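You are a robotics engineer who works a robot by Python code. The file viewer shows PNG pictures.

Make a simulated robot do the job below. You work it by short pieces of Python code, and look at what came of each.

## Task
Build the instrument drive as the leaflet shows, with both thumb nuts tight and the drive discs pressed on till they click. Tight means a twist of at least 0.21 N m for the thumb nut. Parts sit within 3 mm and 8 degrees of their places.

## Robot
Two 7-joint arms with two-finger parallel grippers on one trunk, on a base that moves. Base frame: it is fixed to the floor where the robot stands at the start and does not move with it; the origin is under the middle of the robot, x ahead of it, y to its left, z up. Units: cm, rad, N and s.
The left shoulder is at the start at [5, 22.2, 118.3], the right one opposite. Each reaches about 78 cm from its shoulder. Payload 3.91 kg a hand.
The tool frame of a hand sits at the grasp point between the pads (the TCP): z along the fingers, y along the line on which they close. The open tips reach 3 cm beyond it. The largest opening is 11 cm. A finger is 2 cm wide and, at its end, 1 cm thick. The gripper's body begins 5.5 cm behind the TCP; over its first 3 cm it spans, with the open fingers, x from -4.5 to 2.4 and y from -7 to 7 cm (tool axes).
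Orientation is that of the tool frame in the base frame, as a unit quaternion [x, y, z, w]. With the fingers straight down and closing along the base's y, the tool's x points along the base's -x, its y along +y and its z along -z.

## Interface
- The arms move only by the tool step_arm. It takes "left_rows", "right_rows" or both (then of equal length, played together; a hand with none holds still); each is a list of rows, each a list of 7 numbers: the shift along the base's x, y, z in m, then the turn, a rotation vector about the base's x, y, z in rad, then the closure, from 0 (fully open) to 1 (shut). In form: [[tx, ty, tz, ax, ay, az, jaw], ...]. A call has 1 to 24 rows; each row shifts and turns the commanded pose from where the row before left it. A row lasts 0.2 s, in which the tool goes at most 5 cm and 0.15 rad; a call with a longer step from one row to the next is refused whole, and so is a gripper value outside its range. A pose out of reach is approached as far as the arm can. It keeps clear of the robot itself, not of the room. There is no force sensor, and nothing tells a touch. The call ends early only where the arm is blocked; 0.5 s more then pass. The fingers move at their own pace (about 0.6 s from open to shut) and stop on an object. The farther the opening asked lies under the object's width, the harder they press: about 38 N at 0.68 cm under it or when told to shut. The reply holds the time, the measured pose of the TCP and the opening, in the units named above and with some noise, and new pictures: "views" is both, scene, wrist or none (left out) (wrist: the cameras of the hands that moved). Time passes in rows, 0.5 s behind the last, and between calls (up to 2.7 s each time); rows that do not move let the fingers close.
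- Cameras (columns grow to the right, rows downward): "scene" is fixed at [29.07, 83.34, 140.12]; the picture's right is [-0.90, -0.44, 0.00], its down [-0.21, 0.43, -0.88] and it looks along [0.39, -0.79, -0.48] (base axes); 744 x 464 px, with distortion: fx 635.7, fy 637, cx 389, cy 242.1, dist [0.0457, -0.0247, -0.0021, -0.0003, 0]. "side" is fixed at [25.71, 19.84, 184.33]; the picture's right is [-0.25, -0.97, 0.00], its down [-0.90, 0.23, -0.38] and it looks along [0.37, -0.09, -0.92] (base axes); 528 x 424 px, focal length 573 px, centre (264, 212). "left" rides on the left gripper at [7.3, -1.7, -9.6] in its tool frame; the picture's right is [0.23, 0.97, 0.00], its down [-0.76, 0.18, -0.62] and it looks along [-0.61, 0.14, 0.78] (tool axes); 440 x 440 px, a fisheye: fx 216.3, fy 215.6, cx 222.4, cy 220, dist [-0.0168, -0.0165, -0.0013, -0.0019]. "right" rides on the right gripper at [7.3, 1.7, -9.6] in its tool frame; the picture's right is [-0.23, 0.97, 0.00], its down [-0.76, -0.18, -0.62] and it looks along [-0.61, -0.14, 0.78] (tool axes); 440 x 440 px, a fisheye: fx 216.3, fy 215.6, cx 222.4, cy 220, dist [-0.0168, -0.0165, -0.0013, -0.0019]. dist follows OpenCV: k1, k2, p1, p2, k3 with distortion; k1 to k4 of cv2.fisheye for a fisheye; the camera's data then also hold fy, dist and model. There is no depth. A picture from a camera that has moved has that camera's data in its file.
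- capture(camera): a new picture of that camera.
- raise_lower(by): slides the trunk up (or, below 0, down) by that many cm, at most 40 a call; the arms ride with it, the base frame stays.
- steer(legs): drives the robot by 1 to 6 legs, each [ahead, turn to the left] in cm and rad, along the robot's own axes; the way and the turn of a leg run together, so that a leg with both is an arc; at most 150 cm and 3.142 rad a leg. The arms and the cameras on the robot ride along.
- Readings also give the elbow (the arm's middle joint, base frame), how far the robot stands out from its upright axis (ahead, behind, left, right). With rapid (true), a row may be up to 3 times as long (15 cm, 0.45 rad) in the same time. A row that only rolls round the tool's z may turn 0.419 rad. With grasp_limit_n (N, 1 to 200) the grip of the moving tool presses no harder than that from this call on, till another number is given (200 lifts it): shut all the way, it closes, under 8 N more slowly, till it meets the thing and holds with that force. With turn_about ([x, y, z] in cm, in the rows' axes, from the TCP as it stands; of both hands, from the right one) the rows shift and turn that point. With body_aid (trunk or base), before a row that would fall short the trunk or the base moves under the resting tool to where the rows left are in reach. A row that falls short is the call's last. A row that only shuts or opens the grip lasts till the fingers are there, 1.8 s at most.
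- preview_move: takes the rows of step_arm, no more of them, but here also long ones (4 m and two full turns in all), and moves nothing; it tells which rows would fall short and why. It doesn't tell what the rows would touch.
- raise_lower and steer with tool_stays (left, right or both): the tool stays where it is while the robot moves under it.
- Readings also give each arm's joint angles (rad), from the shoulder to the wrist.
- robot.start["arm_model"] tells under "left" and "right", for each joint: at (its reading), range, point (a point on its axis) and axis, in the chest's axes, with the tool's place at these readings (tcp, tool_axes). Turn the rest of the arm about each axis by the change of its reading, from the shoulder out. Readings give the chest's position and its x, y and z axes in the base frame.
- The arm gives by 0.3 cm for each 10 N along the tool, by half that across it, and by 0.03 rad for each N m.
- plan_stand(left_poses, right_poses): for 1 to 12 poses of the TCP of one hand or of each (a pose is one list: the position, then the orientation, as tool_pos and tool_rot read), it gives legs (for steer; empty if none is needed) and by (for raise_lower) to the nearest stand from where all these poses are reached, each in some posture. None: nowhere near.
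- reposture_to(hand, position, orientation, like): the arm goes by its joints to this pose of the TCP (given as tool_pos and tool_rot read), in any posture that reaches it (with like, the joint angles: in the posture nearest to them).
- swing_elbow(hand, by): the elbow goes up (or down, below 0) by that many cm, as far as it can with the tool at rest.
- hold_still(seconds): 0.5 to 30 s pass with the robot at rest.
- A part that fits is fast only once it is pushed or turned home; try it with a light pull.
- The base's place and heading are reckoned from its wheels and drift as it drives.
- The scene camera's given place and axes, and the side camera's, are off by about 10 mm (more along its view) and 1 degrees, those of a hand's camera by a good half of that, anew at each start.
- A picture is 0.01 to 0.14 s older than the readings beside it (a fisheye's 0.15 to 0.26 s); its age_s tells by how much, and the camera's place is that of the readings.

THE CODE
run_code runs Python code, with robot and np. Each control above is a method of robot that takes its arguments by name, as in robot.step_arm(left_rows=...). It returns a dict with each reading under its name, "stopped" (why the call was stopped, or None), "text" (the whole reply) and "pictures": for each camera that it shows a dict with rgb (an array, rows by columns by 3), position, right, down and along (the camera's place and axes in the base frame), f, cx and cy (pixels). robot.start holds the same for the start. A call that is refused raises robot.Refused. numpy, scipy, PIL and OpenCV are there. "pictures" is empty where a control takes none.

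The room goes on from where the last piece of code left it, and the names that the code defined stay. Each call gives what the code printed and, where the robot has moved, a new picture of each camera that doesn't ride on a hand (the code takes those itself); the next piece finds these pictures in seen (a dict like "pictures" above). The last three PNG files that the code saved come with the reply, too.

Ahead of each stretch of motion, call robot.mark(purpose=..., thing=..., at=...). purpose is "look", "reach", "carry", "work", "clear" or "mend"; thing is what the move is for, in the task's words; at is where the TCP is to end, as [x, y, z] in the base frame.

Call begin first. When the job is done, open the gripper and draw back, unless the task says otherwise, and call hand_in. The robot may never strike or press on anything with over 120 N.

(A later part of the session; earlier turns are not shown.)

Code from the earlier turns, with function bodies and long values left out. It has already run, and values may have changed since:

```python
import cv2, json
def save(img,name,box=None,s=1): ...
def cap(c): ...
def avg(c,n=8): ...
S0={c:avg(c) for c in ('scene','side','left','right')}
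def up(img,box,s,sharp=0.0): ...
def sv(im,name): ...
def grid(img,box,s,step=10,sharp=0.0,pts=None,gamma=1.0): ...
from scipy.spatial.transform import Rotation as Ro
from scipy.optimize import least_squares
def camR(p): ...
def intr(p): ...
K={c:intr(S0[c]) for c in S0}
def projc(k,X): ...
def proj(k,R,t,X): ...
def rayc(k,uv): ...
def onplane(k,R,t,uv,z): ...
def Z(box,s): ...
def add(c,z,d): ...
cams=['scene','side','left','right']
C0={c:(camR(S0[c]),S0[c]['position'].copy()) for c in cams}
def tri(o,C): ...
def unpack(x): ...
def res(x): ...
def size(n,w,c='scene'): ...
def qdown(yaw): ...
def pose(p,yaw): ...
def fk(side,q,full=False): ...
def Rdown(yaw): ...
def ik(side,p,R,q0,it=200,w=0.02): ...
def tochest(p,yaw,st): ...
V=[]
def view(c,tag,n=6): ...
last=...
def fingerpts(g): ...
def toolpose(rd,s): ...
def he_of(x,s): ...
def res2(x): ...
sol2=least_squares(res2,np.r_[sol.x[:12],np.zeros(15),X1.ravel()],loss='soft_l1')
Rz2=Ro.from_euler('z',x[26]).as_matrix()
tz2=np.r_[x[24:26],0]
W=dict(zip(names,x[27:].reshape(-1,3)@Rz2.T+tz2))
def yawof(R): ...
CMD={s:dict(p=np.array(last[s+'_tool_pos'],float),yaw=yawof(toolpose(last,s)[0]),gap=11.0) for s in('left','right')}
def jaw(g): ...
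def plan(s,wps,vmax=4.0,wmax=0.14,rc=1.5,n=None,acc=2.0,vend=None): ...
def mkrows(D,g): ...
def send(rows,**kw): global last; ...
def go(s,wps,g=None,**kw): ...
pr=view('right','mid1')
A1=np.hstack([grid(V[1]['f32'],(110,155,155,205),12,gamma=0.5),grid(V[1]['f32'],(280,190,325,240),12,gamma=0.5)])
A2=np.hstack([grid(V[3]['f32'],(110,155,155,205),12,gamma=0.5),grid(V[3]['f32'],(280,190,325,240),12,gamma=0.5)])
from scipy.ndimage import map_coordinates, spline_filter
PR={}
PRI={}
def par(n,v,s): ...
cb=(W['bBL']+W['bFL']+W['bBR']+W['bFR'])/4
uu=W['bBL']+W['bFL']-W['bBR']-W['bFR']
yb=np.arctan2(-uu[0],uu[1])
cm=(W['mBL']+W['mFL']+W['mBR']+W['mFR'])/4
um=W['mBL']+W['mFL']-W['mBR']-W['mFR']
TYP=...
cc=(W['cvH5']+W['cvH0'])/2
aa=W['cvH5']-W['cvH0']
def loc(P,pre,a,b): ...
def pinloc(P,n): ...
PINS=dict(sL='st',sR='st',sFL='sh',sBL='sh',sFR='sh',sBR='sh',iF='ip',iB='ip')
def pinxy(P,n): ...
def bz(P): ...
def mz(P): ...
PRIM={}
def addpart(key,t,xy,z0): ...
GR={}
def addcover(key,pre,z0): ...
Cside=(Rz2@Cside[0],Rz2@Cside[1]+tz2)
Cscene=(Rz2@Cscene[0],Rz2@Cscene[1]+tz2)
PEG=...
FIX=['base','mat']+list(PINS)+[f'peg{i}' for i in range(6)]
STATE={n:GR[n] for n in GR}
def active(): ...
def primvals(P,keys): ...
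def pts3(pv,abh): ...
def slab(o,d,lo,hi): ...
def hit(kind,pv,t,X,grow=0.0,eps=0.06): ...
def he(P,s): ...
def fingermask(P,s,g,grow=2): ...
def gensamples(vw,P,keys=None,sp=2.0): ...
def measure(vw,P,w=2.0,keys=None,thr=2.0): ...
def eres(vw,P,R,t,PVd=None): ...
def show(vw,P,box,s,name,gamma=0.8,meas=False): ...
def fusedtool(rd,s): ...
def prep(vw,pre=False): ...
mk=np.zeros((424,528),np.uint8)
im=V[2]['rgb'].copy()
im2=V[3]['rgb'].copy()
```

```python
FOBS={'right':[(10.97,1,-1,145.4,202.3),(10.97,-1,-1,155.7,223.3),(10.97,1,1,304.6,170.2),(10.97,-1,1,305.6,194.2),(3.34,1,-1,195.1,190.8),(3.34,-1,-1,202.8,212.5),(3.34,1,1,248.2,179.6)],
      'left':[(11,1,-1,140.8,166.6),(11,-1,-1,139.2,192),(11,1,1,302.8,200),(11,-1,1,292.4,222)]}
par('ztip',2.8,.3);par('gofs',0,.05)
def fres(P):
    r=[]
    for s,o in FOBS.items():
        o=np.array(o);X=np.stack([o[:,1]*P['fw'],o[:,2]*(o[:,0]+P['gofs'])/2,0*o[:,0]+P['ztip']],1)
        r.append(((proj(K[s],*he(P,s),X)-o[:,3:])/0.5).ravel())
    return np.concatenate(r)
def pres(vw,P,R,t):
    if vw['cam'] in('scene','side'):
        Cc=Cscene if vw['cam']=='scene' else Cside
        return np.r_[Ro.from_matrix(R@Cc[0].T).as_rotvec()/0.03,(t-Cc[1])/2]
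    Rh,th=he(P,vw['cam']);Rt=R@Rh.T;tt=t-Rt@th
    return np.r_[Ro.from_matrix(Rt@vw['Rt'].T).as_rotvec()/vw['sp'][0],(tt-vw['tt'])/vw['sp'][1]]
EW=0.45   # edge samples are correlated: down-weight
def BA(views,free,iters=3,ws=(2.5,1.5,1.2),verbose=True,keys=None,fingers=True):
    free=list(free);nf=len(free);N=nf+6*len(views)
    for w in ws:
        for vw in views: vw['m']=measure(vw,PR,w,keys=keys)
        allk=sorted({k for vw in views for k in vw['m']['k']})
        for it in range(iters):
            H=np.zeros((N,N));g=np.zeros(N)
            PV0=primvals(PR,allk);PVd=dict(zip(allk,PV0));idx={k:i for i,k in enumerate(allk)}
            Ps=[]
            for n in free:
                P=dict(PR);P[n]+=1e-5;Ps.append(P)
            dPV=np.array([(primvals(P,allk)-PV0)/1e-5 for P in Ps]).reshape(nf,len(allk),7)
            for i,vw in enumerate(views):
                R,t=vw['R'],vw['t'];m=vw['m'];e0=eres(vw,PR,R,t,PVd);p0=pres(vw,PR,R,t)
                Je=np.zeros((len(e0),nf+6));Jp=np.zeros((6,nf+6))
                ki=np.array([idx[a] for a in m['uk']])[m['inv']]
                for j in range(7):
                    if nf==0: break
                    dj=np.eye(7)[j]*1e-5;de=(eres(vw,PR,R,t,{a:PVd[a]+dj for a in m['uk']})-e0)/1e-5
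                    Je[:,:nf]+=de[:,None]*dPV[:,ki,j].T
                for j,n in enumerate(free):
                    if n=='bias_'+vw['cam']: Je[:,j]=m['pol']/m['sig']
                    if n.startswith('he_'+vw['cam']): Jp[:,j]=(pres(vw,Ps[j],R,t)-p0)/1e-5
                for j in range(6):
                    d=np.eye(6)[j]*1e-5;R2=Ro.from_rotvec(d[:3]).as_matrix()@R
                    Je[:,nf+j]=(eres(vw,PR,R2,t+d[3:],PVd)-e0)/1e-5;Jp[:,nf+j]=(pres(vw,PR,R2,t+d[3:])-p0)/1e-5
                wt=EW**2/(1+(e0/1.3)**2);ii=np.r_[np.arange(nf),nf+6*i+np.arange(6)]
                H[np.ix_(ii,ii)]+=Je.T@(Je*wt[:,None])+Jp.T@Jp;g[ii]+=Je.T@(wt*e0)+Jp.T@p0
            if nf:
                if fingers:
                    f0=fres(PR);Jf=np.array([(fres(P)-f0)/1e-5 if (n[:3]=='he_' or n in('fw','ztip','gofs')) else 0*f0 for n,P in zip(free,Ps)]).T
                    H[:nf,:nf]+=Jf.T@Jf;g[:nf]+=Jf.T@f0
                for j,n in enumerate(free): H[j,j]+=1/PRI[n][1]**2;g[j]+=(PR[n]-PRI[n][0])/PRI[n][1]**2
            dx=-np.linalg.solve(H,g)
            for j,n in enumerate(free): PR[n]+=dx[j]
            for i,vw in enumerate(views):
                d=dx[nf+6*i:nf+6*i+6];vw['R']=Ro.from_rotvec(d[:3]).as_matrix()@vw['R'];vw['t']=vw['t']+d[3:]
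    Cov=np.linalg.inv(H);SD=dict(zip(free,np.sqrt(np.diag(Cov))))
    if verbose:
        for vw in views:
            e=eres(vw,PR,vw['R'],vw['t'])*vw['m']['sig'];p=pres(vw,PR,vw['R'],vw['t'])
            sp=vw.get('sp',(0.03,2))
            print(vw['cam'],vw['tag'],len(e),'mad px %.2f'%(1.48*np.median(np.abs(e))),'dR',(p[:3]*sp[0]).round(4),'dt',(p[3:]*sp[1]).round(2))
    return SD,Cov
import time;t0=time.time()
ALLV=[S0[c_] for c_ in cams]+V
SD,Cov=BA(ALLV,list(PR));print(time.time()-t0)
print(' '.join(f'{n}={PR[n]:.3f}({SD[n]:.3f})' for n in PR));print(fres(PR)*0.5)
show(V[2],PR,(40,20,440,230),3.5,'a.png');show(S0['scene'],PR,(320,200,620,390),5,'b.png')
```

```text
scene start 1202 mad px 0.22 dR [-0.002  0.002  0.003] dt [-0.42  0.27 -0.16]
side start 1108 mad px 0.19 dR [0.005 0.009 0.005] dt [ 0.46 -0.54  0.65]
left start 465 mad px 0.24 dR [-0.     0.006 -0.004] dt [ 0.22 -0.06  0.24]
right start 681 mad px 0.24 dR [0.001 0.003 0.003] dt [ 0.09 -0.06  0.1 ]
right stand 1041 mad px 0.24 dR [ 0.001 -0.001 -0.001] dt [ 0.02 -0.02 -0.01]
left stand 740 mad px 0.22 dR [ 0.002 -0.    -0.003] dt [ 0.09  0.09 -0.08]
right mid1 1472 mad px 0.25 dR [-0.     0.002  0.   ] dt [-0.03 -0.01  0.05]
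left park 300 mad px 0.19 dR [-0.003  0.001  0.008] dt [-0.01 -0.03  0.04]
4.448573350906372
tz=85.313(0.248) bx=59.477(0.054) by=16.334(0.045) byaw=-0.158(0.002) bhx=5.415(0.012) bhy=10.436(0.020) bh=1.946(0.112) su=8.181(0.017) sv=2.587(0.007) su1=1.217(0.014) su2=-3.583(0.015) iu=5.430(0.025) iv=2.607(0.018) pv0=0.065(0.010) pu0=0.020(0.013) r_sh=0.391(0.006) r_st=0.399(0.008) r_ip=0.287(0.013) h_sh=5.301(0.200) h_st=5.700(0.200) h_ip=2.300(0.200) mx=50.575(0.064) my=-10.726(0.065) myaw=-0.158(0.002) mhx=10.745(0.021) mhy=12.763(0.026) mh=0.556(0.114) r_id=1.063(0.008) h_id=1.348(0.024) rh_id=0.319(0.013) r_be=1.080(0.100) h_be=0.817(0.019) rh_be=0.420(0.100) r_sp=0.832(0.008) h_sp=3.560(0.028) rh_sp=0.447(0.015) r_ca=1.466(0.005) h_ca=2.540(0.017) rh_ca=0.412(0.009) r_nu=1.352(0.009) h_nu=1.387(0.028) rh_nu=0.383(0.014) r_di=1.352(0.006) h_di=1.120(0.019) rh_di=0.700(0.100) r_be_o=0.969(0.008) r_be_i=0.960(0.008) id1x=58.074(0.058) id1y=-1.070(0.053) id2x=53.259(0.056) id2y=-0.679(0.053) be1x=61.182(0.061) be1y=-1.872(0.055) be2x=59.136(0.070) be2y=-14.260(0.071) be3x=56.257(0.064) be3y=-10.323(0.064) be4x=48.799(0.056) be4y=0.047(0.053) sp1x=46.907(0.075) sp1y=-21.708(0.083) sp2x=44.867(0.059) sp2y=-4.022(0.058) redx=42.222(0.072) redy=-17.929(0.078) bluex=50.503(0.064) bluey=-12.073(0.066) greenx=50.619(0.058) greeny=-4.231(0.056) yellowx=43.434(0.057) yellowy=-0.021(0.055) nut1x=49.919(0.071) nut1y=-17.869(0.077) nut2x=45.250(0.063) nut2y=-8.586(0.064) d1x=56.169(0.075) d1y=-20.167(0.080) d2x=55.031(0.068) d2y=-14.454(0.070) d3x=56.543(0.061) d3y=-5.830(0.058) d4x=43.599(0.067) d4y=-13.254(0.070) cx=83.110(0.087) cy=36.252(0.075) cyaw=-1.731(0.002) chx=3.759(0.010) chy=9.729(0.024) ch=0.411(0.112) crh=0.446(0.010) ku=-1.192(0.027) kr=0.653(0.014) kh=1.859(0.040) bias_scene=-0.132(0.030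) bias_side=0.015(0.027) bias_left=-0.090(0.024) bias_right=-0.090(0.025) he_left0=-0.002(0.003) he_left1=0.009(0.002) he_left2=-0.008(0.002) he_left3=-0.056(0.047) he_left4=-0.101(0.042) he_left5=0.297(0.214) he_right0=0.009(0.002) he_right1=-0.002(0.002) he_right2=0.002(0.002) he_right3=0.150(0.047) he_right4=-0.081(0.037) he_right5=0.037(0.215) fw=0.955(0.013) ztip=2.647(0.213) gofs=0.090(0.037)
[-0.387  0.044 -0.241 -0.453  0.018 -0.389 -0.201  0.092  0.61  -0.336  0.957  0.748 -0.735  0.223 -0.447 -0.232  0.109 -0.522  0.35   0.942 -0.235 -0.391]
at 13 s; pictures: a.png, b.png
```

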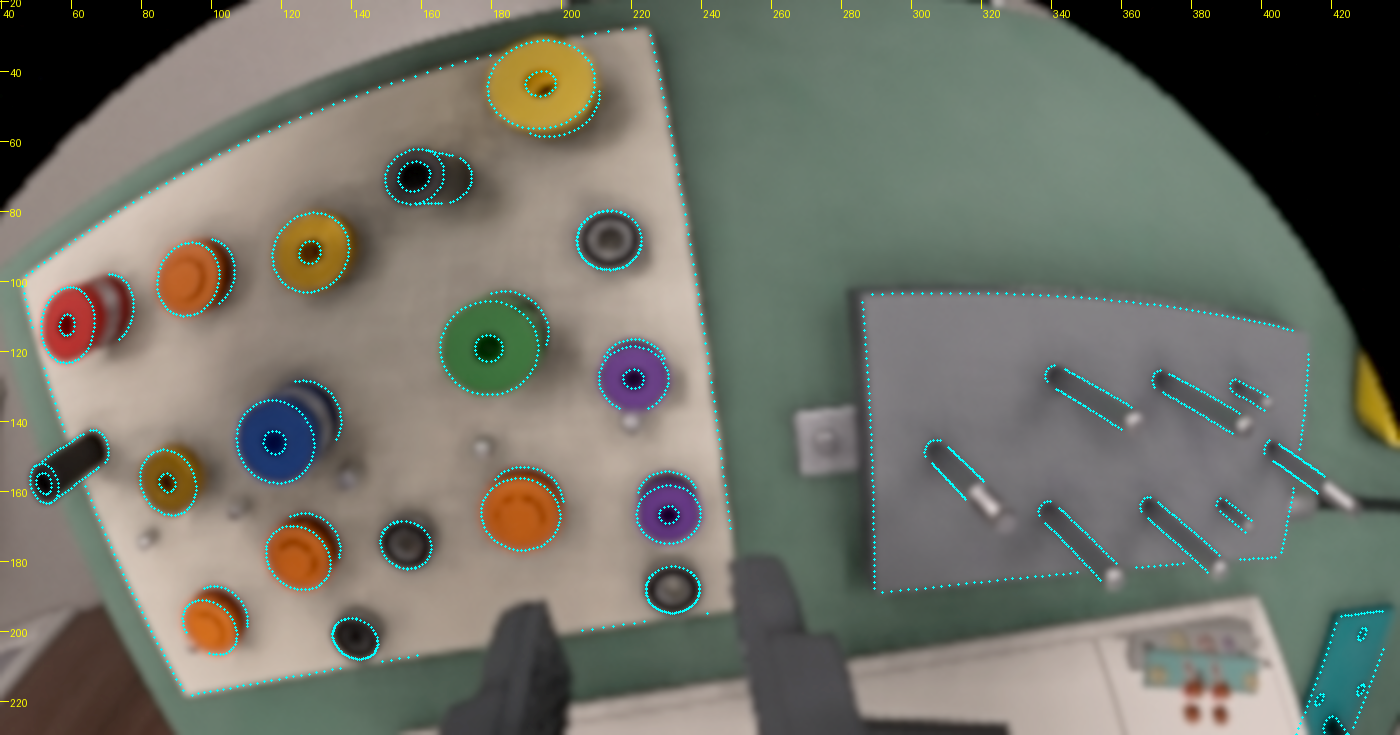

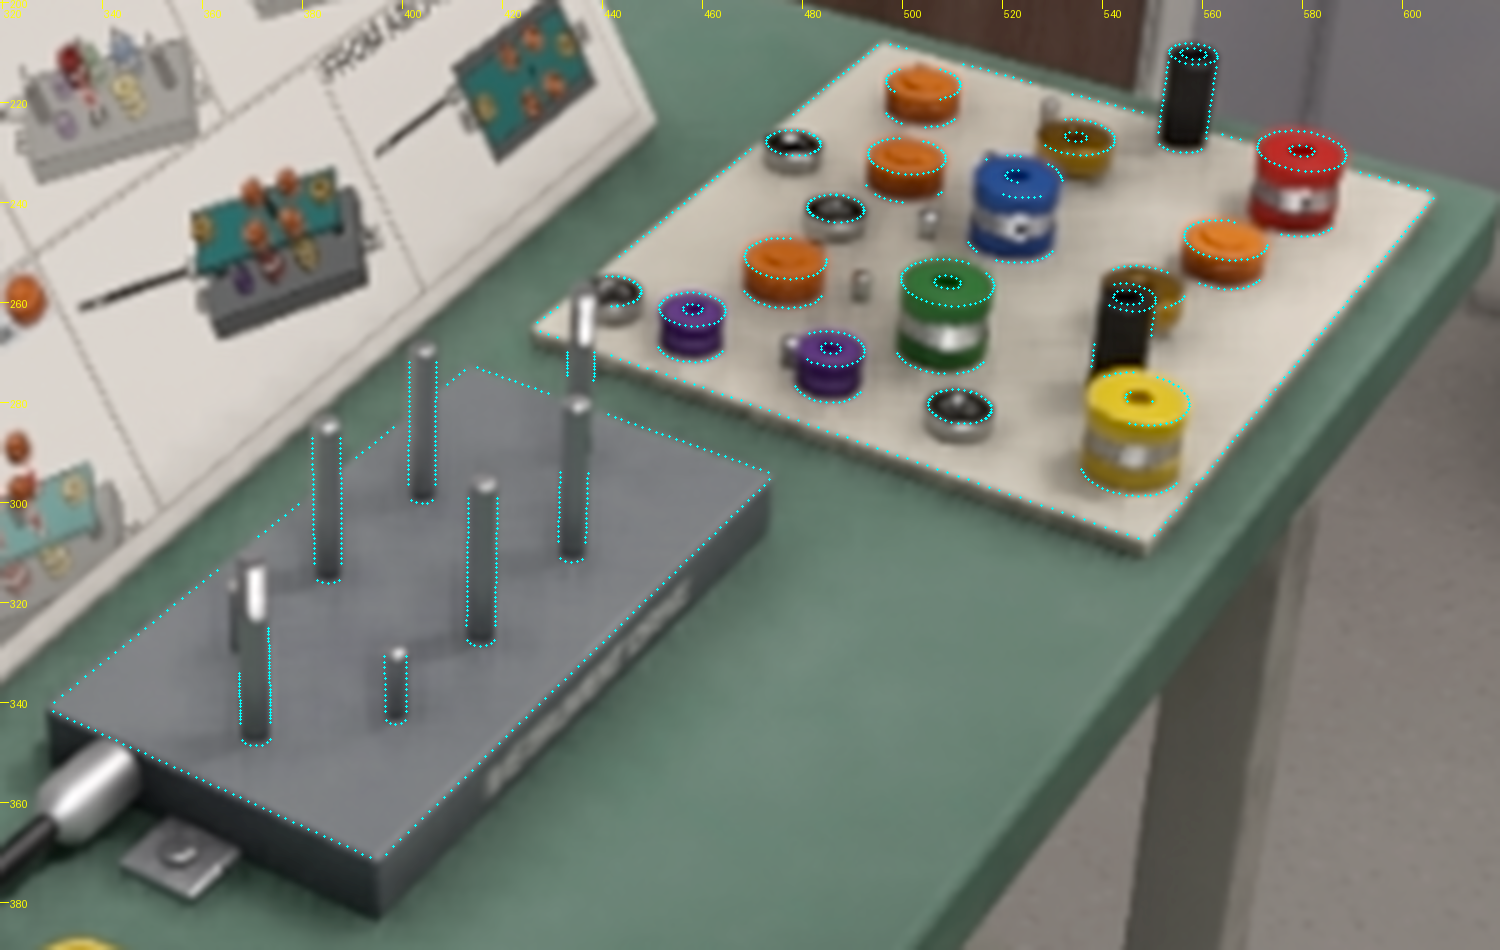

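```python
PRIM.update({k:(v[0],v[1],'') for k,v in PRIM.items() if k.endswith('_i')});PR['r_be_i']=0.62;PRI['r_be_i']=(0.62,0.05)
Rh,th=he(PR,'right')
for uv in [(277.5,201),(269.3,200.5),(262,179.2),(168,221.5),(176.5,217.5),(297,262),(151.5,280)]:
    d=Rh@rayc(K['right'],uv)[0];p=th+d*(PR['fw']-th[0])/d[0];print(uv,p,abs(p[1])-1.7,PR['ztip']-p[2])
def obstacles(excl=()):
    out=[]
    for k in active():
        if PRIM[k][0]=='cyl' and k not in excl: out.append((k,np.array(PRIM[k][1](PR))))
    return out
def clearance(xy,ztips,yaw,g,excl=(),obs=None):
    best=(9,None)
    for k,pv in (obs or obstacles(excl)):
        d=pv[:2]-xy;a=abs(np.cos(yaw)*d[0]+np.sin(yaw)*d[1]);b=abs(-np.sin(yaw)*d[0]+np.cos(yaw)*d[1])
        for z0,thk in((0,1.05),(1.6,1.85)):
            if pv[6]+0.15<ztips+z0: continue
            c_=np.hypot(max(a-1.0,0),max(g/2-b,b-g/2-thk,0))-pv[3]
            if c_<best[0]: best=(c_,k)
    return best
GZ=dict(id=0.22,be=0.17,sp=1.9,ca=1.0,nu=0.35,di=0.25)   # tip height above the part's underside
order=['id1','id2','be1','be4','be3','be2','sp2','sp1','yellow','blue','green','red','nut2','nut1','d3','d2','d4','d1']
done=[]
for n in order:
    t=TYP[n];xy=np.array([PR[n+'x'],PR[n+'y']]);g=2*PR['r_'+t]+0.9;ob=obstacles(done+[n])
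    print(n,' '.join('%d:%.1f'%(y,min(clearance(xy,mz(PR)+GZ[t],np.radians(y),g,obs=ob)[0],3)) for y in range(-100,60,10)))
    done.append(n)
```

```text
(277.5, 201) [ 0.955  3.038 -0.279] 1.3379003827141853 2.926139646588495
(269.3, 200.5) [ 0.955  2.628 -0.096] 0.9277510341424462 2.743548733528562
(262, 179.2) [0.955 2.616 2.371] 0.9163304773377872 0.2763882508451543
(168, 221.5) [ 0.955 -3.064 -0.242] 1.3644637096154926 2.889326701571213
(176.5, 217.5) [ 0.955 -2.58  -0.017] 0.8797118137766688 2.6643460882240975
(297, 262) [ 0.955  2.981 -4.464] 1.2807174840099027 7.110924070864532
(151.5, 280) [ 0.955 -3.052 -4.314] 1.3521392252422288 6.961116927783767
id1 -100:-0.4 -90:-0.5 -80:-0.6 -70:-0.3 -60:0.1 -50:0.5 -40:0.8 -30:1.0 -20:1.1 -10:1.0 0:0.9 10:0.9 20:0.6 30:0.2 40:-0.2 50:-0.6
id2 -100:-0.3 -90:-0.3 -80:-0.3 -70:-0.2 -60:-0.4 -50:-0.5 -40:-0.4 -30:-0.4 -20:-0.5 -10:-0.3 0:0.2 10:0.6 20:0.3 30:-0.1 40:-0.3 50:-0.3
be1 -100:2.6 -90:2.3 -80:2.0 -70:2.0 -60:2.1 -50:2.2 -40:2.1 -30:2.0 -20:2.0 -10:2.2 0:2.5 10:2.9 20:3.0 30:3.0 40:3.0 50:3.0
be4 -100:0.4 -90:0.5 -80:0.4 -70:0.4 -60:0.6 -50:1.1 -40:1.4 -30:1.2 -20:0.7 -10:0.2 0:-0.3 10:-0.3 20:-0.2 30:-0.2 40:-0.3 50:-0.1
be3 -100:-0.0 -90:0.0 -80:0.1 -70:0.1 -60:0.0 -50:0.0 -40:0.2 -30:0.3 -20:0.4 -10:0.4 0:0.2 10:0.2 20:0.4 30:0.5 40:0.9 50:1.1
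be2 -100:0.1 -90:0.2 -80:0.1 -70:0.0 -60:0.0 -50:0.3 -40:0.7 -30:1.1 -20:1.4 -10:1.7 0:2.0 10:1.9 20:1.6 30:1.3 40:0.9 50:0.5
sp2 -100:1.2 -90:1.5 -80:1.8 -70:1.8 -60:1.8 -50:1.5 -40:1.2 -30:0.8 -20:0.5 -10:0.3 0:0.3 10:0.4 20:0.5 30:0.4 40:0.3 50:0.3
sp1 -100:2.0 -90:2.2 -80:2.4 -70:2.8 -60:3.0 -50:3.0 -40:3.0 -30:3.0 -20:3.0 -10:2.8 0:2.5 10:2.2 20:2.1 30:2.0 40:2.1 50:2.2
yellow -100:3.0 -90:3.0 -80:3.0 -70:3.0 -60:3.0 -50:3.0 -40:3.0 -30:3.0 -20:3.0 -10:3.0 0:3.0 10:3.0 20:3.0 30:3.0 40:3.0 50:3.0
blue -100:0.1 -90:-0.3 -80:-0.3 -70:-0.3 -60:-0.3 -50:-0.3 -40:0.2 -30:0.6 -20:1.0 -10:1.3 0:1.1 10:1.0 20:1.1 30:0.8 40:0.7 50:0.7
green -100:0.6 -90:0.8 -80:1.2 -70:1.7 -60:2.0 -50:2.0 -40:1.8 -30:1.9 -20:2.1 -10:2.5 0:2.2 10:1.9 20:1.4 30:0.9 40:0.6 50:0.7
red -100:2.7 -90:2.4 -80:2.0 -70:1.6 -60:1.1 -50:0.7 -40:0.4 -30:0.4 -20:0.5 -10:0.5 0:0.4 10:0.5 20:0.8 30:1.2 40:1.7 50:2.1
nut2 -100:2.7 -90:2.3 -80:2.0 -70:1.5 -60:1.0 -50:0.7 -40:0.6 -30:0.7 -20:0.7 -10:0.7 0:0.6 10:0.7 20:1.0 30:1.4 40:1.9 50:2.3
nut1 -100:1.0 -90:0.5 -80:0.0 -70:-0.1 -60:0.0 -50:0.0 -40:-0.1 -30:0.0 -20:0.5 -10:1.0 0:0.5 10:0.1 20:0.2 30:0.3 40:0.3 50:0.1
d3 -100:-0.3 -90:-0.3 -80:-0.3 -70:-0.3 -60:-0.3 -50:-0.1 -40:0.3 -30:0.6 -20:1.0 -10:1.3 0:1.5 10:1.6 20:1.5 30:1.2 40:0.8 50:0.5
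d2 -100:0.6 -90:0.2 -80:-0.2 -70:-0.3 -60:-0.3 -50:-0.3 -40:-0.3 -30:0.0 -20:0.5 -10:0.8 0:0.6 10:0.5 20:0.6 30:0.6 40:0.5 50:0.5
d4 -100:3.0 -90:3.0 -80:3.0 -70:3.0 -60:3.0 -50:3.0 -40:3.0 -30:3.0 -20:3.0 -10:3.0 0:3.0 10:3.0 20:3.0 30:3.0 40:3.0 50:3.0
d1 -100:0.7 -90:1.0 -80:1.3 -70:1.2 -60:1.1 -50:1.1 -40:0.8 -30:0.5 -20:0.2 -10:0.0 0:-0.1 10:-0.2 20:-0.2 30:-0.2 40:-0.1 50:-0.0
at 13 s; pictures: none, as the robot has not moved
```

```python
def clearance(xy,ztips,yaw,g,excl=(),obs=None):
    best=(9,None)
    for k,pv in (obs or obstacles(excl)):
        d=pv[:2]-xy;a=abs(np.cos(yaw)*d[0]+np.sin(yaw)*d[1]);b=abs(-np.sin(yaw)*d[0]+np.cos(yaw)*d[1])
        for z0,thk in((0,1.0),(2.6,1.4)):
            if pv[6]+0.15<ztips+z0: continue
            c_=np.hypot(max(a-1.0,0),max(g/2-b,b-g/2-thk,0))-pv[3]
            if c_<best[0]: best=(c_,k)
    return best
YB=PR['byaw']
def pxy(n): return np.array([PR[n+'x'],PR[n+'y']])
def vtool(vw):
    Rh,th=he(PR,vw['cam']);Rt=vw['R']@Rh.T;return Rt,vw['t']-Rt@th
def look(s,tag,free=(),ws=(3.5,2,1.3),n=6):
    vw=view(s,tag,n);prep(vw);vw['cmd']=CMD[s]['p'].copy();vw['cyaw']=CMD[s]['yaw']
    BA([vw],free,ws=ws,fingers=False);Rt,tt=vtool(vw)
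    print('  vision TCP',tt.round(3),'minus cmd',(tt-vw['cmd']).round(3),'tips-cmd xy',(tt+Rt[:,2]*2.2-vw['cmd'])[:2].round(3),'tilt',Rt[:2,2].round(4),'yaw',round(np.degrees(yawof(Rt)),2))
    return vw
zg=mz(PR)+GZ['id']+PR['ztip'];xy=pxy('id1')
robot.mark(purpose="reach",thing="first purple idler pulley",at=[float(xy[0]),float(xy[1]),float(zg)])
go('right',[((*xy,zg+5),YB),((*xy,zg+2.5),YB)],g=3.1,vmax=3)
vw=look('right','hov id1')
show(vw,PR,(40,20,440,290),3.5,'a.png');
```

```text
t=14.6 right cmd [58.07 -1.07 91.24] yaw -9.1 | read-cmd [-0.19 -0.   -0.16] yaw -8.9 tilt [ 0.004 -0.002] gap 3.12 q [1.414, 0.616, -1.63, 1.705, -1.724, 1.44, -2.159] chest [18.52, 24.07, 118.28]
right hov id1 1270 mad px 0.30 dR [-0.001  0.    -0.002] dt [-0.    0.03 -0.  ]
  vision TCP [57.88  -1.045 91.079] minus cmd [-0.194  0.025 -0.158] tips-cmd xy [-0.187  0.017] tilt [ 0.003 -0.004] yaw -9.07
at 15 s; pictures: scene, side, a.png
```

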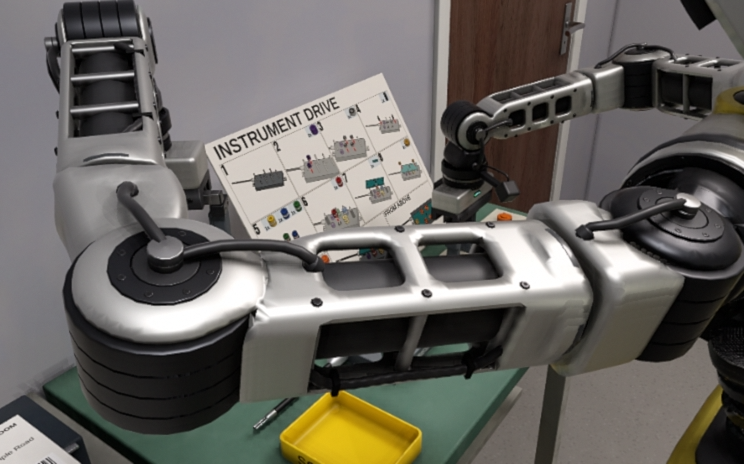

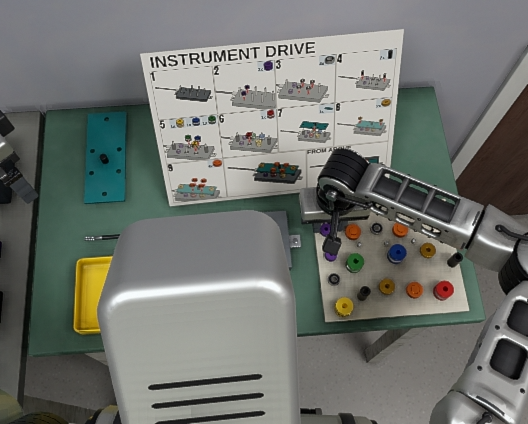

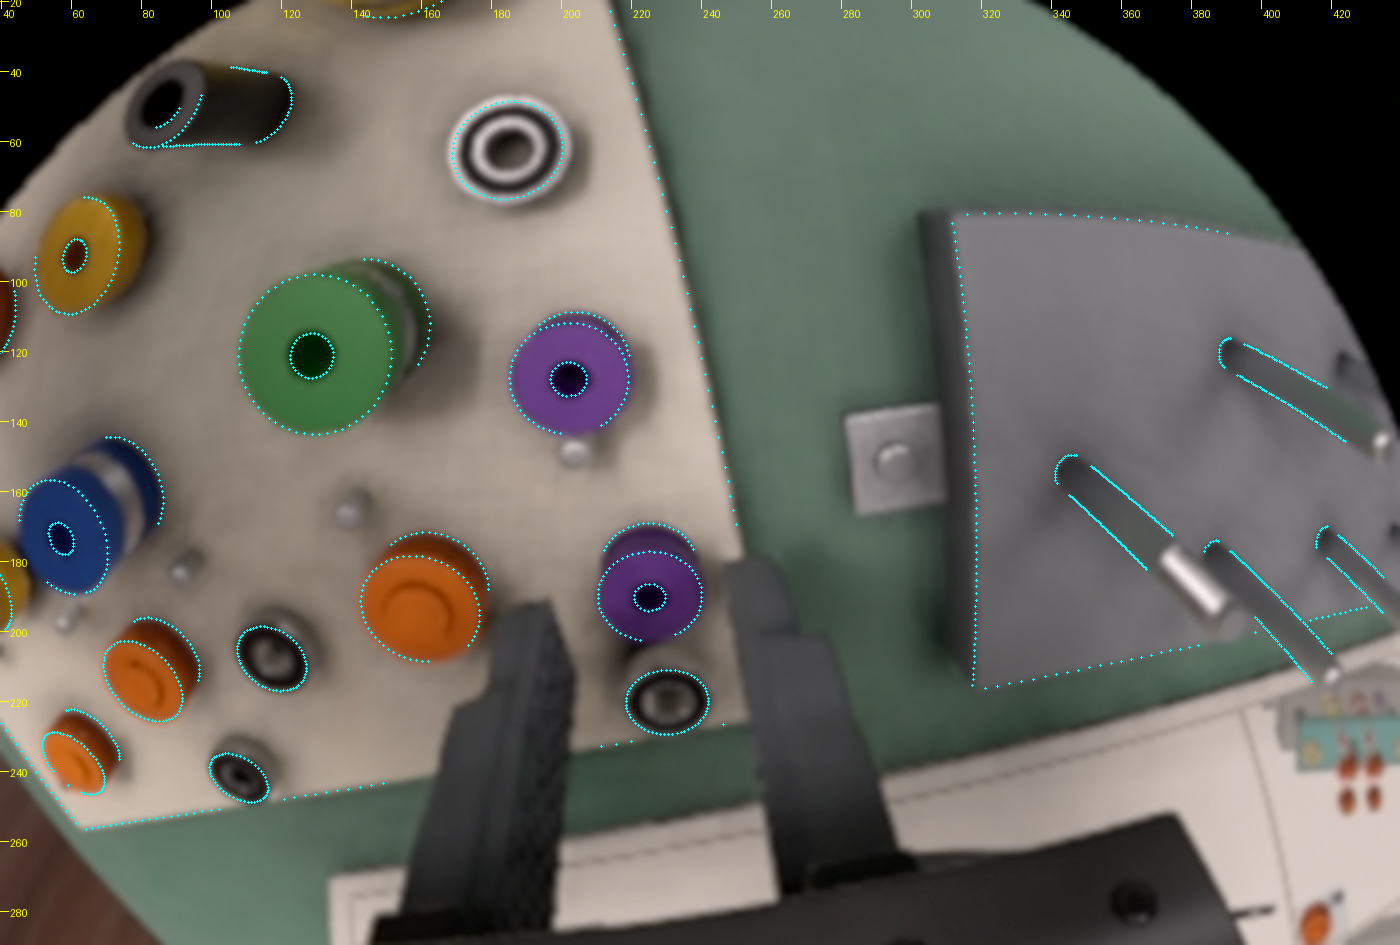

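```python
def rdpos(s): return np.array(last[s+'_tool_pos'],float)
def off(s): return rdpos(s)-CMD[s]['p']
def grip(s,g,extra=0,**kw): return send({s:[[0,0,0,0,0,0,jaw(g)]]*(1+extra)},**kw)
tgt=np.r_[xy,zg]-np.array([-0.15,0.0,-0.15])
D=plan('right',[(tgt,YB)],vmax=1.2)
send({'right':mkrows(D,3.1)+[[0,0,0,0,0,0,jaw(3.1)],[0,0,0,0,0,0,jaw(1.6)]]})
vw=look('right','grip id1')
show(vw,PR,(150,120,310,260),8,'a.png');
```

```text
t=16.6 right cmd [58.22 -1.07 88.89] yaw -9.1 | read-cmd [-0.    0.06 -0.15] yaw -8.9 tilt [ 0.002 -0.004] gap 2.1 q [1.374, 0.6, -1.649, 1.67, -1.758, 1.4, -2.171] chest [18.52, 24.06, 118.28]
right grip id1 1082 mad px 0.30 dR [-0.001 -0.002 -0.002] dt [-0.11 -0.04  0.01]
  vision TCP [58.115 -1.052 88.75 ] minus cmd [-0.11   0.017 -0.136] tips-cmd xy [-0.102  0.007] tilt [ 0.004 -0.005] yaw -9.05
at 17 s; pictures: scene, side, a.png
```

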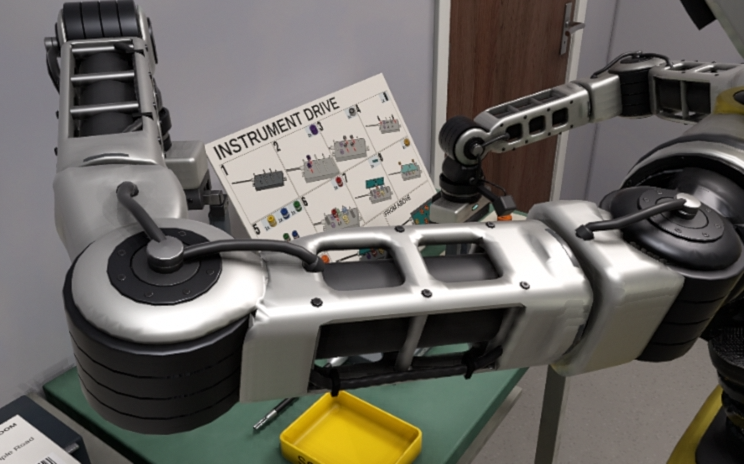

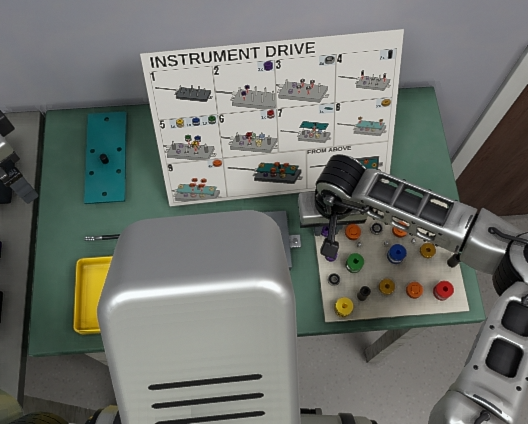

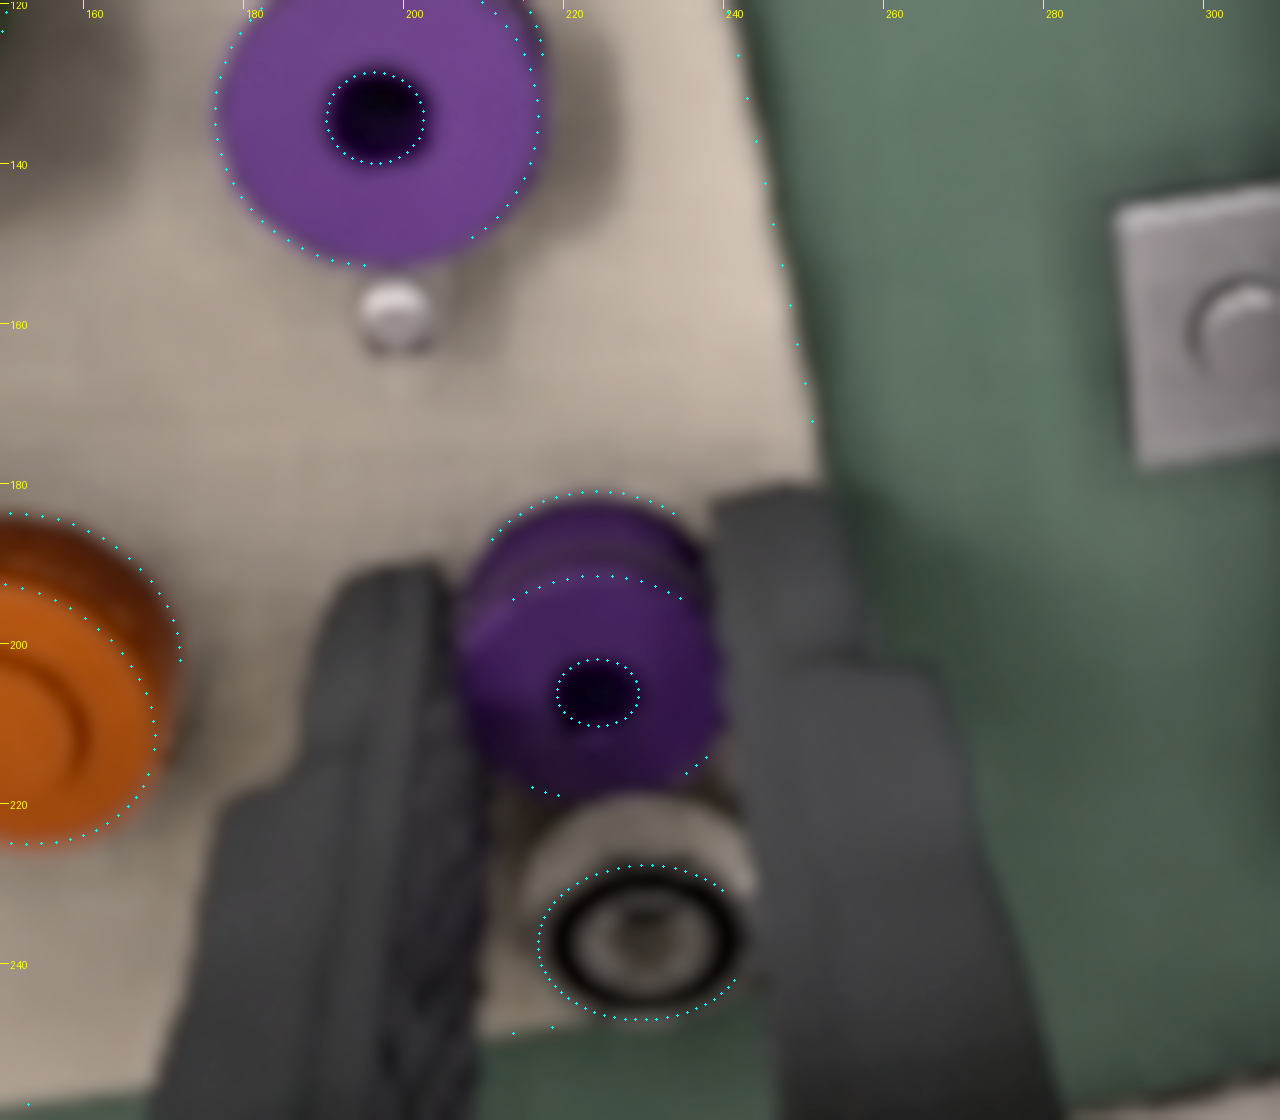

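```python
PR['r_be_o']=0.88;PRI['r_be_o']=(0.88,0.03)
ALLV=[S0[c_] for c_ in cams]+V
GLOB=[n for n in PR]
SD,Cov=BA(ALLV,GLOB,ws=(1.5,1.2))
def pp(ns): print(' '.join(f'{n}={PR[n]:.3f}({SD.get(n,0):.3f})' for n in ns))
pp([n for n in GLOB if n[:-1] not in TYP])
def inhand(vw,n,xy=None,z0=None):
    Rt,tt=vtool(vw);p=np.r_[pxy(n) if xy is None else xy,mz(PR) if z0 is None else z0];return Rt.T@(p-tt)
HELD=dict(n='id1',t='id',p=inhand(V[-1],'id1'));print(HELD,bz(PR))
del STATE['id1']
pin='iB';pxy_=np.array(pinxy(PR,pin));ztop=bz(PR)+PR['h_ip']
print(clearance(pxy_,bz(PR)+0.2,YB,3.0,excl=[pin]))
zc=bz(PR)+PR['h_st']+1.2+HELD['p'][2];zh=ztop+0.5+HELD['p'][2]
OF=np.array([-0.11,0.02,-0.14])
robot.mark(purpose="carry",thing="purple idler pulley to the rear short pin",at=[*map(float,pxy_),float(bz(PR)+HELD['p'][2])])
p0=CMD['right']['p'].copy()
go('right',[((p0[0],p0[1],zc),YB),(np.r_[pxy_,zc]-OF,YB),(np.r_[pxy_,zh]-OF,YB)],rc=2.5,vmax=3.5)
vw=view('right','hov iB');prep(vw);show(vw,PR,(40,20,440,290),3.5,'a.png');
```

```text
scene start 1144 mad px 0.24 dR [-0.003  0.003  0.004] dt [-0.44  0.28 -0.15]
side start 1052 mad px 0.18 dR [0.004 0.01  0.006] dt [ 0.55 -0.49  0.67]
left start 463 mad px 0.24 dR [-0.     0.006 -0.004] dt [ 0.24 -0.06  0.25]
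right start 649 mad px 0.27 dR [0.001 0.004 0.004] dt [ 0.18 -0.06  0.15]
right stand 986 mad px 0.28 dR [ 0.001 -0.001 -0.   ] dt [ 0.05 -0.01 -0.02]
left stand 698 mad px 0.22 dR [ 0.002 -0.    -0.003] dt [ 0.11  0.08 -0.07]
right mid1 1392 mad px 0.25 dR [0.    0.002 0.001] dt [-0.01 -0.    0.05]
left park 293 mad px 0.19 dR [-0.004  0.002  0.008] dt [-0.   -0.02  0.03]
right hov id1 1262 mad px 0.22 dR [-0.001  0.001 -0.001] dt [ 0.01  0.02 -0.  ]
right grip id1 1085 mad px 0.22 dR [ 0.    -0.001 -0.   ] dt [-0.1  -0.04  0.01]
tz=85.306(0.244) bx=59.467(0.049) by=16.327(0.038) byaw=-0.157(0.002) bhx=5.409(0.010) bhy=10.446(0.017) bh=1.953(0.112) su=8.173(0.015) sv=2.592(0.006) su1=1.212(0.013) su2=-3.576(0.012) iu=5.421(0.024) iv=2.604(0.017) pv0=0.066(0.007) pu0=0.038(0.011) r_sh=0.386(0.004) r_st=0.395(0.004) r_ip=0.285(0.013) h_sh=5.300(0.200) h_st=5.700(0.200) h_ip=2.300(0.200) mx=50.573(0.054) my=-10.716(0.052) myaw=-0.157(0.002) mhx=10.732(0.018) mhy=12.757(0.022) mh=0.603(0.113) r_id=1.077(0.005) h_id=1.309(0.018) rh_id=0.334(0.005) r_be=1.080(0.100) h_be=0.769(0.020) rh_be=0.420(0.100) r_sp=0.846(0.006) h_sp=3.551(0.021) rh_sp=0.444(0.013) r_ca=1.468(0.004) h_ca=2.534(0.012) rh_ca=0.436(0.005) r_nu=1.355(0.006) h_nu=1.359(0.017) rh_nu=0.383(0.010) r_di=1.359(0.004) h_di=1.089(0.011) rh_di=0.700(0.100) r_be_o=0.915(0.004) r_be_i=0.620(0.050) cx=83.089(0.081) cy=36.270(0.069) cyaw=-1.730(0.002) chx=3.760(0.009) chy=9.723(0.022) ch=0.382(0.112) crh=0.446(0.009) ku=-1.188(0.027) kr=0.654(0.014) kh=1.861(0.039) bias_scene=-0.135(0.027) bias_side=0.007(0.024) bias_left=-0.094(0.022) bias_right=-0.062(0.020) he_left0=-0.001(0.003) he_left1=0.008(0.002) he_left2=-0.008(0.002) he_left3=-0.066(0.047) he_left4=-0.095(0.042) he_left5=0.290(0.214) he_right0=0.009(0.002) he_right1=-0.003(0.002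) he_right2=0.001(0.002) he_right3=0.149(0.042) he_right4=-0.067(0.030) he_right5=0.028(0.214) fw=0.955(0.013) ztip=2.649(0.213) gofs=0.093(0.037)
{'n': 'id1', 't': 'id', 'p': array([ 0.048, -0.015,  2.842])} 87.25858092270546
(np.float64(0.9222291044665027), 'sBL')
t=19.3 right cmd [63.07 21.28 93.04] yaw -9.1 | read-cmd [-0.26 -0.07 -0.22] yaw -8.8 tilt [ 0.002 -0.004] gap 2.1 q [1.447, -0.089, -1.63, 1.218, -1.674, 1.484, -1.95] chest [18.52, 24.06, 118.31]
at 19 s; pictures: scene, side, a.png
```

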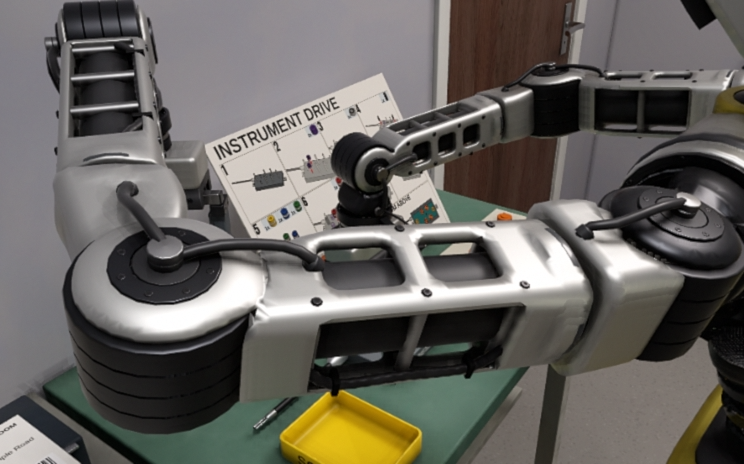

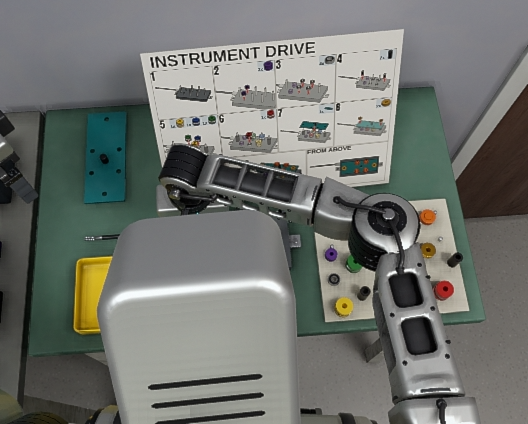

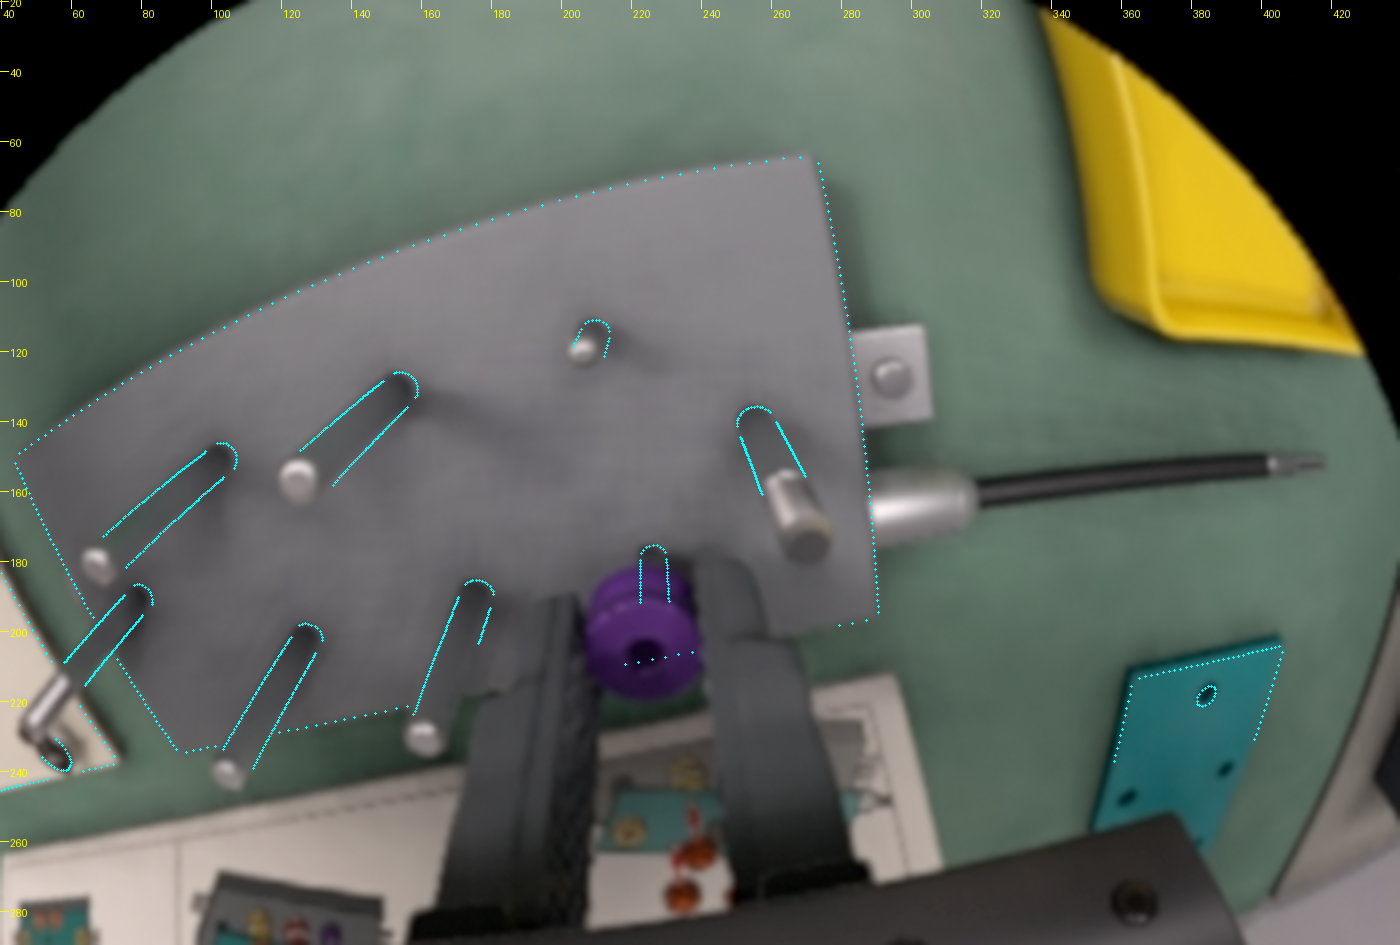

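```python
def fingermask(P,s,g,grow=1):
    Rh,th=he(P,s);m=np.zeros((440,440),np.uint8);zt=P['ztip']
    def hull(xs,ys,zs):
        pts=np.array([[x,y,z] for x in np.linspace(*xs,3) for y in np.linspace(*ys,3) for z in np.linspace(*zs,5)])
        cv2.fillConvexPoly(m,cv2.convexHull(np.round(proj(K[s],Rh,th,pts)*8).astype(np.int32)),1,shift=3)
    for sg in(1,-1):
        hull((-1.02,1.02),(sg*(g/2-0.02),sg*(g/2+1.05)),(-0.5,zt+0.05));hull((-1.02,1.05),(sg*(g/2-0.02),sg*(g/2+1.5)),(-5,zt-2.55))
    if s=='right': poly=[(0,283),(80,280),(200,280),(260,267),(300,258),(360,240),(385,238),(410,280),(440,280),(440,440),(0,440)]
    else: poly=[(0,275),(35,275),(55,235),(80,232),(140,258),(190,270),(260,284),(370,282),(440,283),(440,440),(0,440)]
    cv2.fillPoly(m,[np.array(poly,np.int32)],1)
    yy,xx=np.mgrid[:440,:440];m[np.hypot(xx-222.4,yy-220)>218]=1
    return cv2.dilate(m,np.ones((2*grow+1,2*grow+1),np.uint8))
HN=[0]
def addheld(vw):
    HN[0]+=1;k='H%03d'%HN[0];vw['hk']=k;vw['held']=dict(HELD)
    Rt,tt=vtool(vw);p=tt+Rt@HELD['p'];par(k+'x',p[0],.3);par(k+'y',p[1],.3);par(k+'z',p[2],.02)
    vw['hkeys']=addpart(k,HELD['t'],lambda P:(P[k+'x'],P[k+'y']),lambda P:P[k+'z']);vw['wkeys']=list(vw['keys']);vw['keys']=vw['keys']+vw['hkeys']
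    vw['fitkeys']=vw['wkeys']
def syncheld(vw):
    k=vw['hk'];Rt,tt=vtool(vw);p=tt+Rt@vw['held']['p'];PR[k+'x'],PR[k+'y'],PR[k+'z']=p
_measure=measure
def measure(vw,P,w=2.0,keys=None,thr=2.0):
    if 'hk' in vw and keys is None: syncheld(vw)
    return _measure(vw,P,w,keys or vw.get('fitkeys'),thr)
def fitheld(vw,freez=False,ws=(3,1.8,1.2),keys=None):
    syncheld(vw);k=vw['hk'];ns=[k+'x',k+'y']+([k+'z'] if freez else []);m0=vw.get('m')
    for w in ws:
        vw['m']=_measure(vw,PR,w,keys or vw['hkeys'],1.2)
        def f(x):
            P=dict(PR);P.update(zip(ns,x));return eres(vw,P,vw['R'],vw['t'])
        s_=least_squares(f,[PR[n] for n in ns],loss='cauchy',f_scale=1.3,x_scale=0.01,diff_step=1e-7);PR.update(zip(ns,s_.x))
    e=s_.fun*vw['m']['sig'];vw['mh']=vw['m'];vw['m']=m0
    Rt,tt=vtool(vw);p=np.array([PR[k+a] for a in 'xyz']);ph=Rt.T@(p-tt)
    print('  held n',len(e),'mad %.2f'%(1.48*np.median(np.abs(e))),'in hand',ph.round(3),'at',p.round(3));return p,ph
addheld(vw)
for q in V: q['mask']=fingermask(PR,q['cam'],q['rd'][q['cam']+'_finger_gap'])
BA([vw],[],ws=(3,2,1.3),fingers=False)
ALLV=[S0[c_] for c_ in cams]+V
SD,Cov=BA(ALLV,GLOB,ws=(1.5,1.2));pp([n for n in GLOB if n[:-1] not in TYP])
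fitheld(vw,True);p,ph=fitheld(vw)
print('pin',pinxy(PR,'iB'),'need',np.array(pinxy(PR,'iB'))-p[:2], vtool(vw)[1]-CMD['right']['p'])
show(vw,PR,(150,100,310,260),8,'a.png',gamma=0.6);
```

```text
right hov iB 720 mad px 0.36 dR [ 0.001 -0.001 -0.002] dt [ 0.05  0.05 -0.  ]
scene start 1142 mad px 0.25 dR [-0.003  0.003  0.005] dt [-0.47  0.25 -0.12]
side start 1057 mad px 0.18 dR [0.004 0.01  0.006] dt [ 0.51 -0.51  0.64]
left start 463 mad px 0.24 dR [-0.     0.006 -0.004] dt [ 0.25 -0.07  0.26]
right start 648 mad px 0.26 dR [0.001 0.005 0.005] dt [ 0.18 -0.06  0.15]
right stand 1002 mad px 0.27 dR [ 0.001 -0.     0.   ] dt [ 0.05 -0.01 -0.02]
left stand 713 mad px 0.22 dR [ 0.002 -0.    -0.003] dt [ 0.1   0.07 -0.07]
right mid1 1443 mad px 0.26 dR [0.    0.003 0.001] dt [-0.01 -0.    0.05]
left park 428 mad px 0.23 dR [-0.004  0.002  0.009] dt [-0.01 -0.03  0.03]
right hov id1 1302 mad px 0.22 dR [-0.001  0.001 -0.001] dt [0.01 0.02 0.  ]
right grip id1 1110 mad px 0.22 dR [ 0. -0.  0.] dt [-0.1  -0.05  0.01]
right hov iB 713 mad px 0.32 dR [ 0.    -0.002 -0.002] dt [ 0.04  0.04 -0.  ]
tz=85.306(0.242) bx=59.464(0.046) by=16.319(0.035) byaw=-0.158(0.002) bhx=5.405(0.009) bhy=10.441(0.016) bh=1.959(0.112) su=8.182(0.013) sv=2.591(0.005) su1=1.208(0.010) su2=-3.584(0.010) iu=5.410(0.018) iv=2.604(0.013) pv0=0.056(0.007) pu0=0.037(0.008) r_sh=0.389(0.003) r_st=0.396(0.003) r_ip=0.283(0.010) h_sh=5.300(0.200) h_st=5.700(0.200) h_ip=2.300(0.200) mx=50.576(0.053) my=-10.719(0.051) myaw=-0.157(0.002) mhx=10.729(0.017) mhy=12.753(0.021) mh=0.606(0.113) r_id=1.078(0.004) h_id=1.321(0.016) rh_id=0.337(0.005) r_be=1.080(0.100) h_be=0.762(0.018) rh_be=0.420(0.100) r_sp=0.848(0.005) h_sp=3.561(0.020) rh_sp=0.449(0.012) r_ca=1.468(0.004) h_ca=2.540(0.012) rh_ca=0.439(0.005) r_nu=1.357(0.006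) h_nu=1.360(0.017) rh_nu=0.387(0.010) r_di=1.360(0.004) h_di=1.093(0.010) rh_di=0.700(0.100) r_be_o=0.918(0.004) r_be_i=0.620(0.050) cx=83.082(0.075) cy=36.267(0.062) cyaw=-1.729(0.002) chx=3.760(0.009) chy=9.733(0.021) ch=0.380(0.112) crh=0.446(0.009) ku=-1.184(0.026) kr=0.656(0.013) kh=1.851(0.039) bias_scene=-0.148(0.026) bias_side=-0.003(0.024) bias_left=-0.097(0.021) bias_right=-0.090(0.019) he_left0=-0.001(0.002) he_left1=0.009(0.002) he_left2=-0.009(0.002) he_left3=-0.068(0.046) he_left4=-0.101(0.041) he_left5=0.290(0.214) he_right0=0.008(0.002) he_right1=-0.003(0.002) he_right2=0.002(0.002) he_right3=0.156(0.040) he_right4=-0.064(0.028) he_right5=0.034(0.214) fw=0.955(0.013) ztip=2.648(0.213) gofs=0.092(0.036)
  held n 50 mad 0.30 in hand [ 0.038 -0.041  2.905] at [62.814 21.204 89.913]
  held n 52 mad 0.38 in hand [ 0.076 -0.029  2.842] at [62.778 21.222 89.975]
pin (np.float64(62.946396089122366), np.float64(21.281047682178322)) need [0.168 0.06 ] [-0.22  -0.031 -0.223]
at 19 s; pictures: a.png
```

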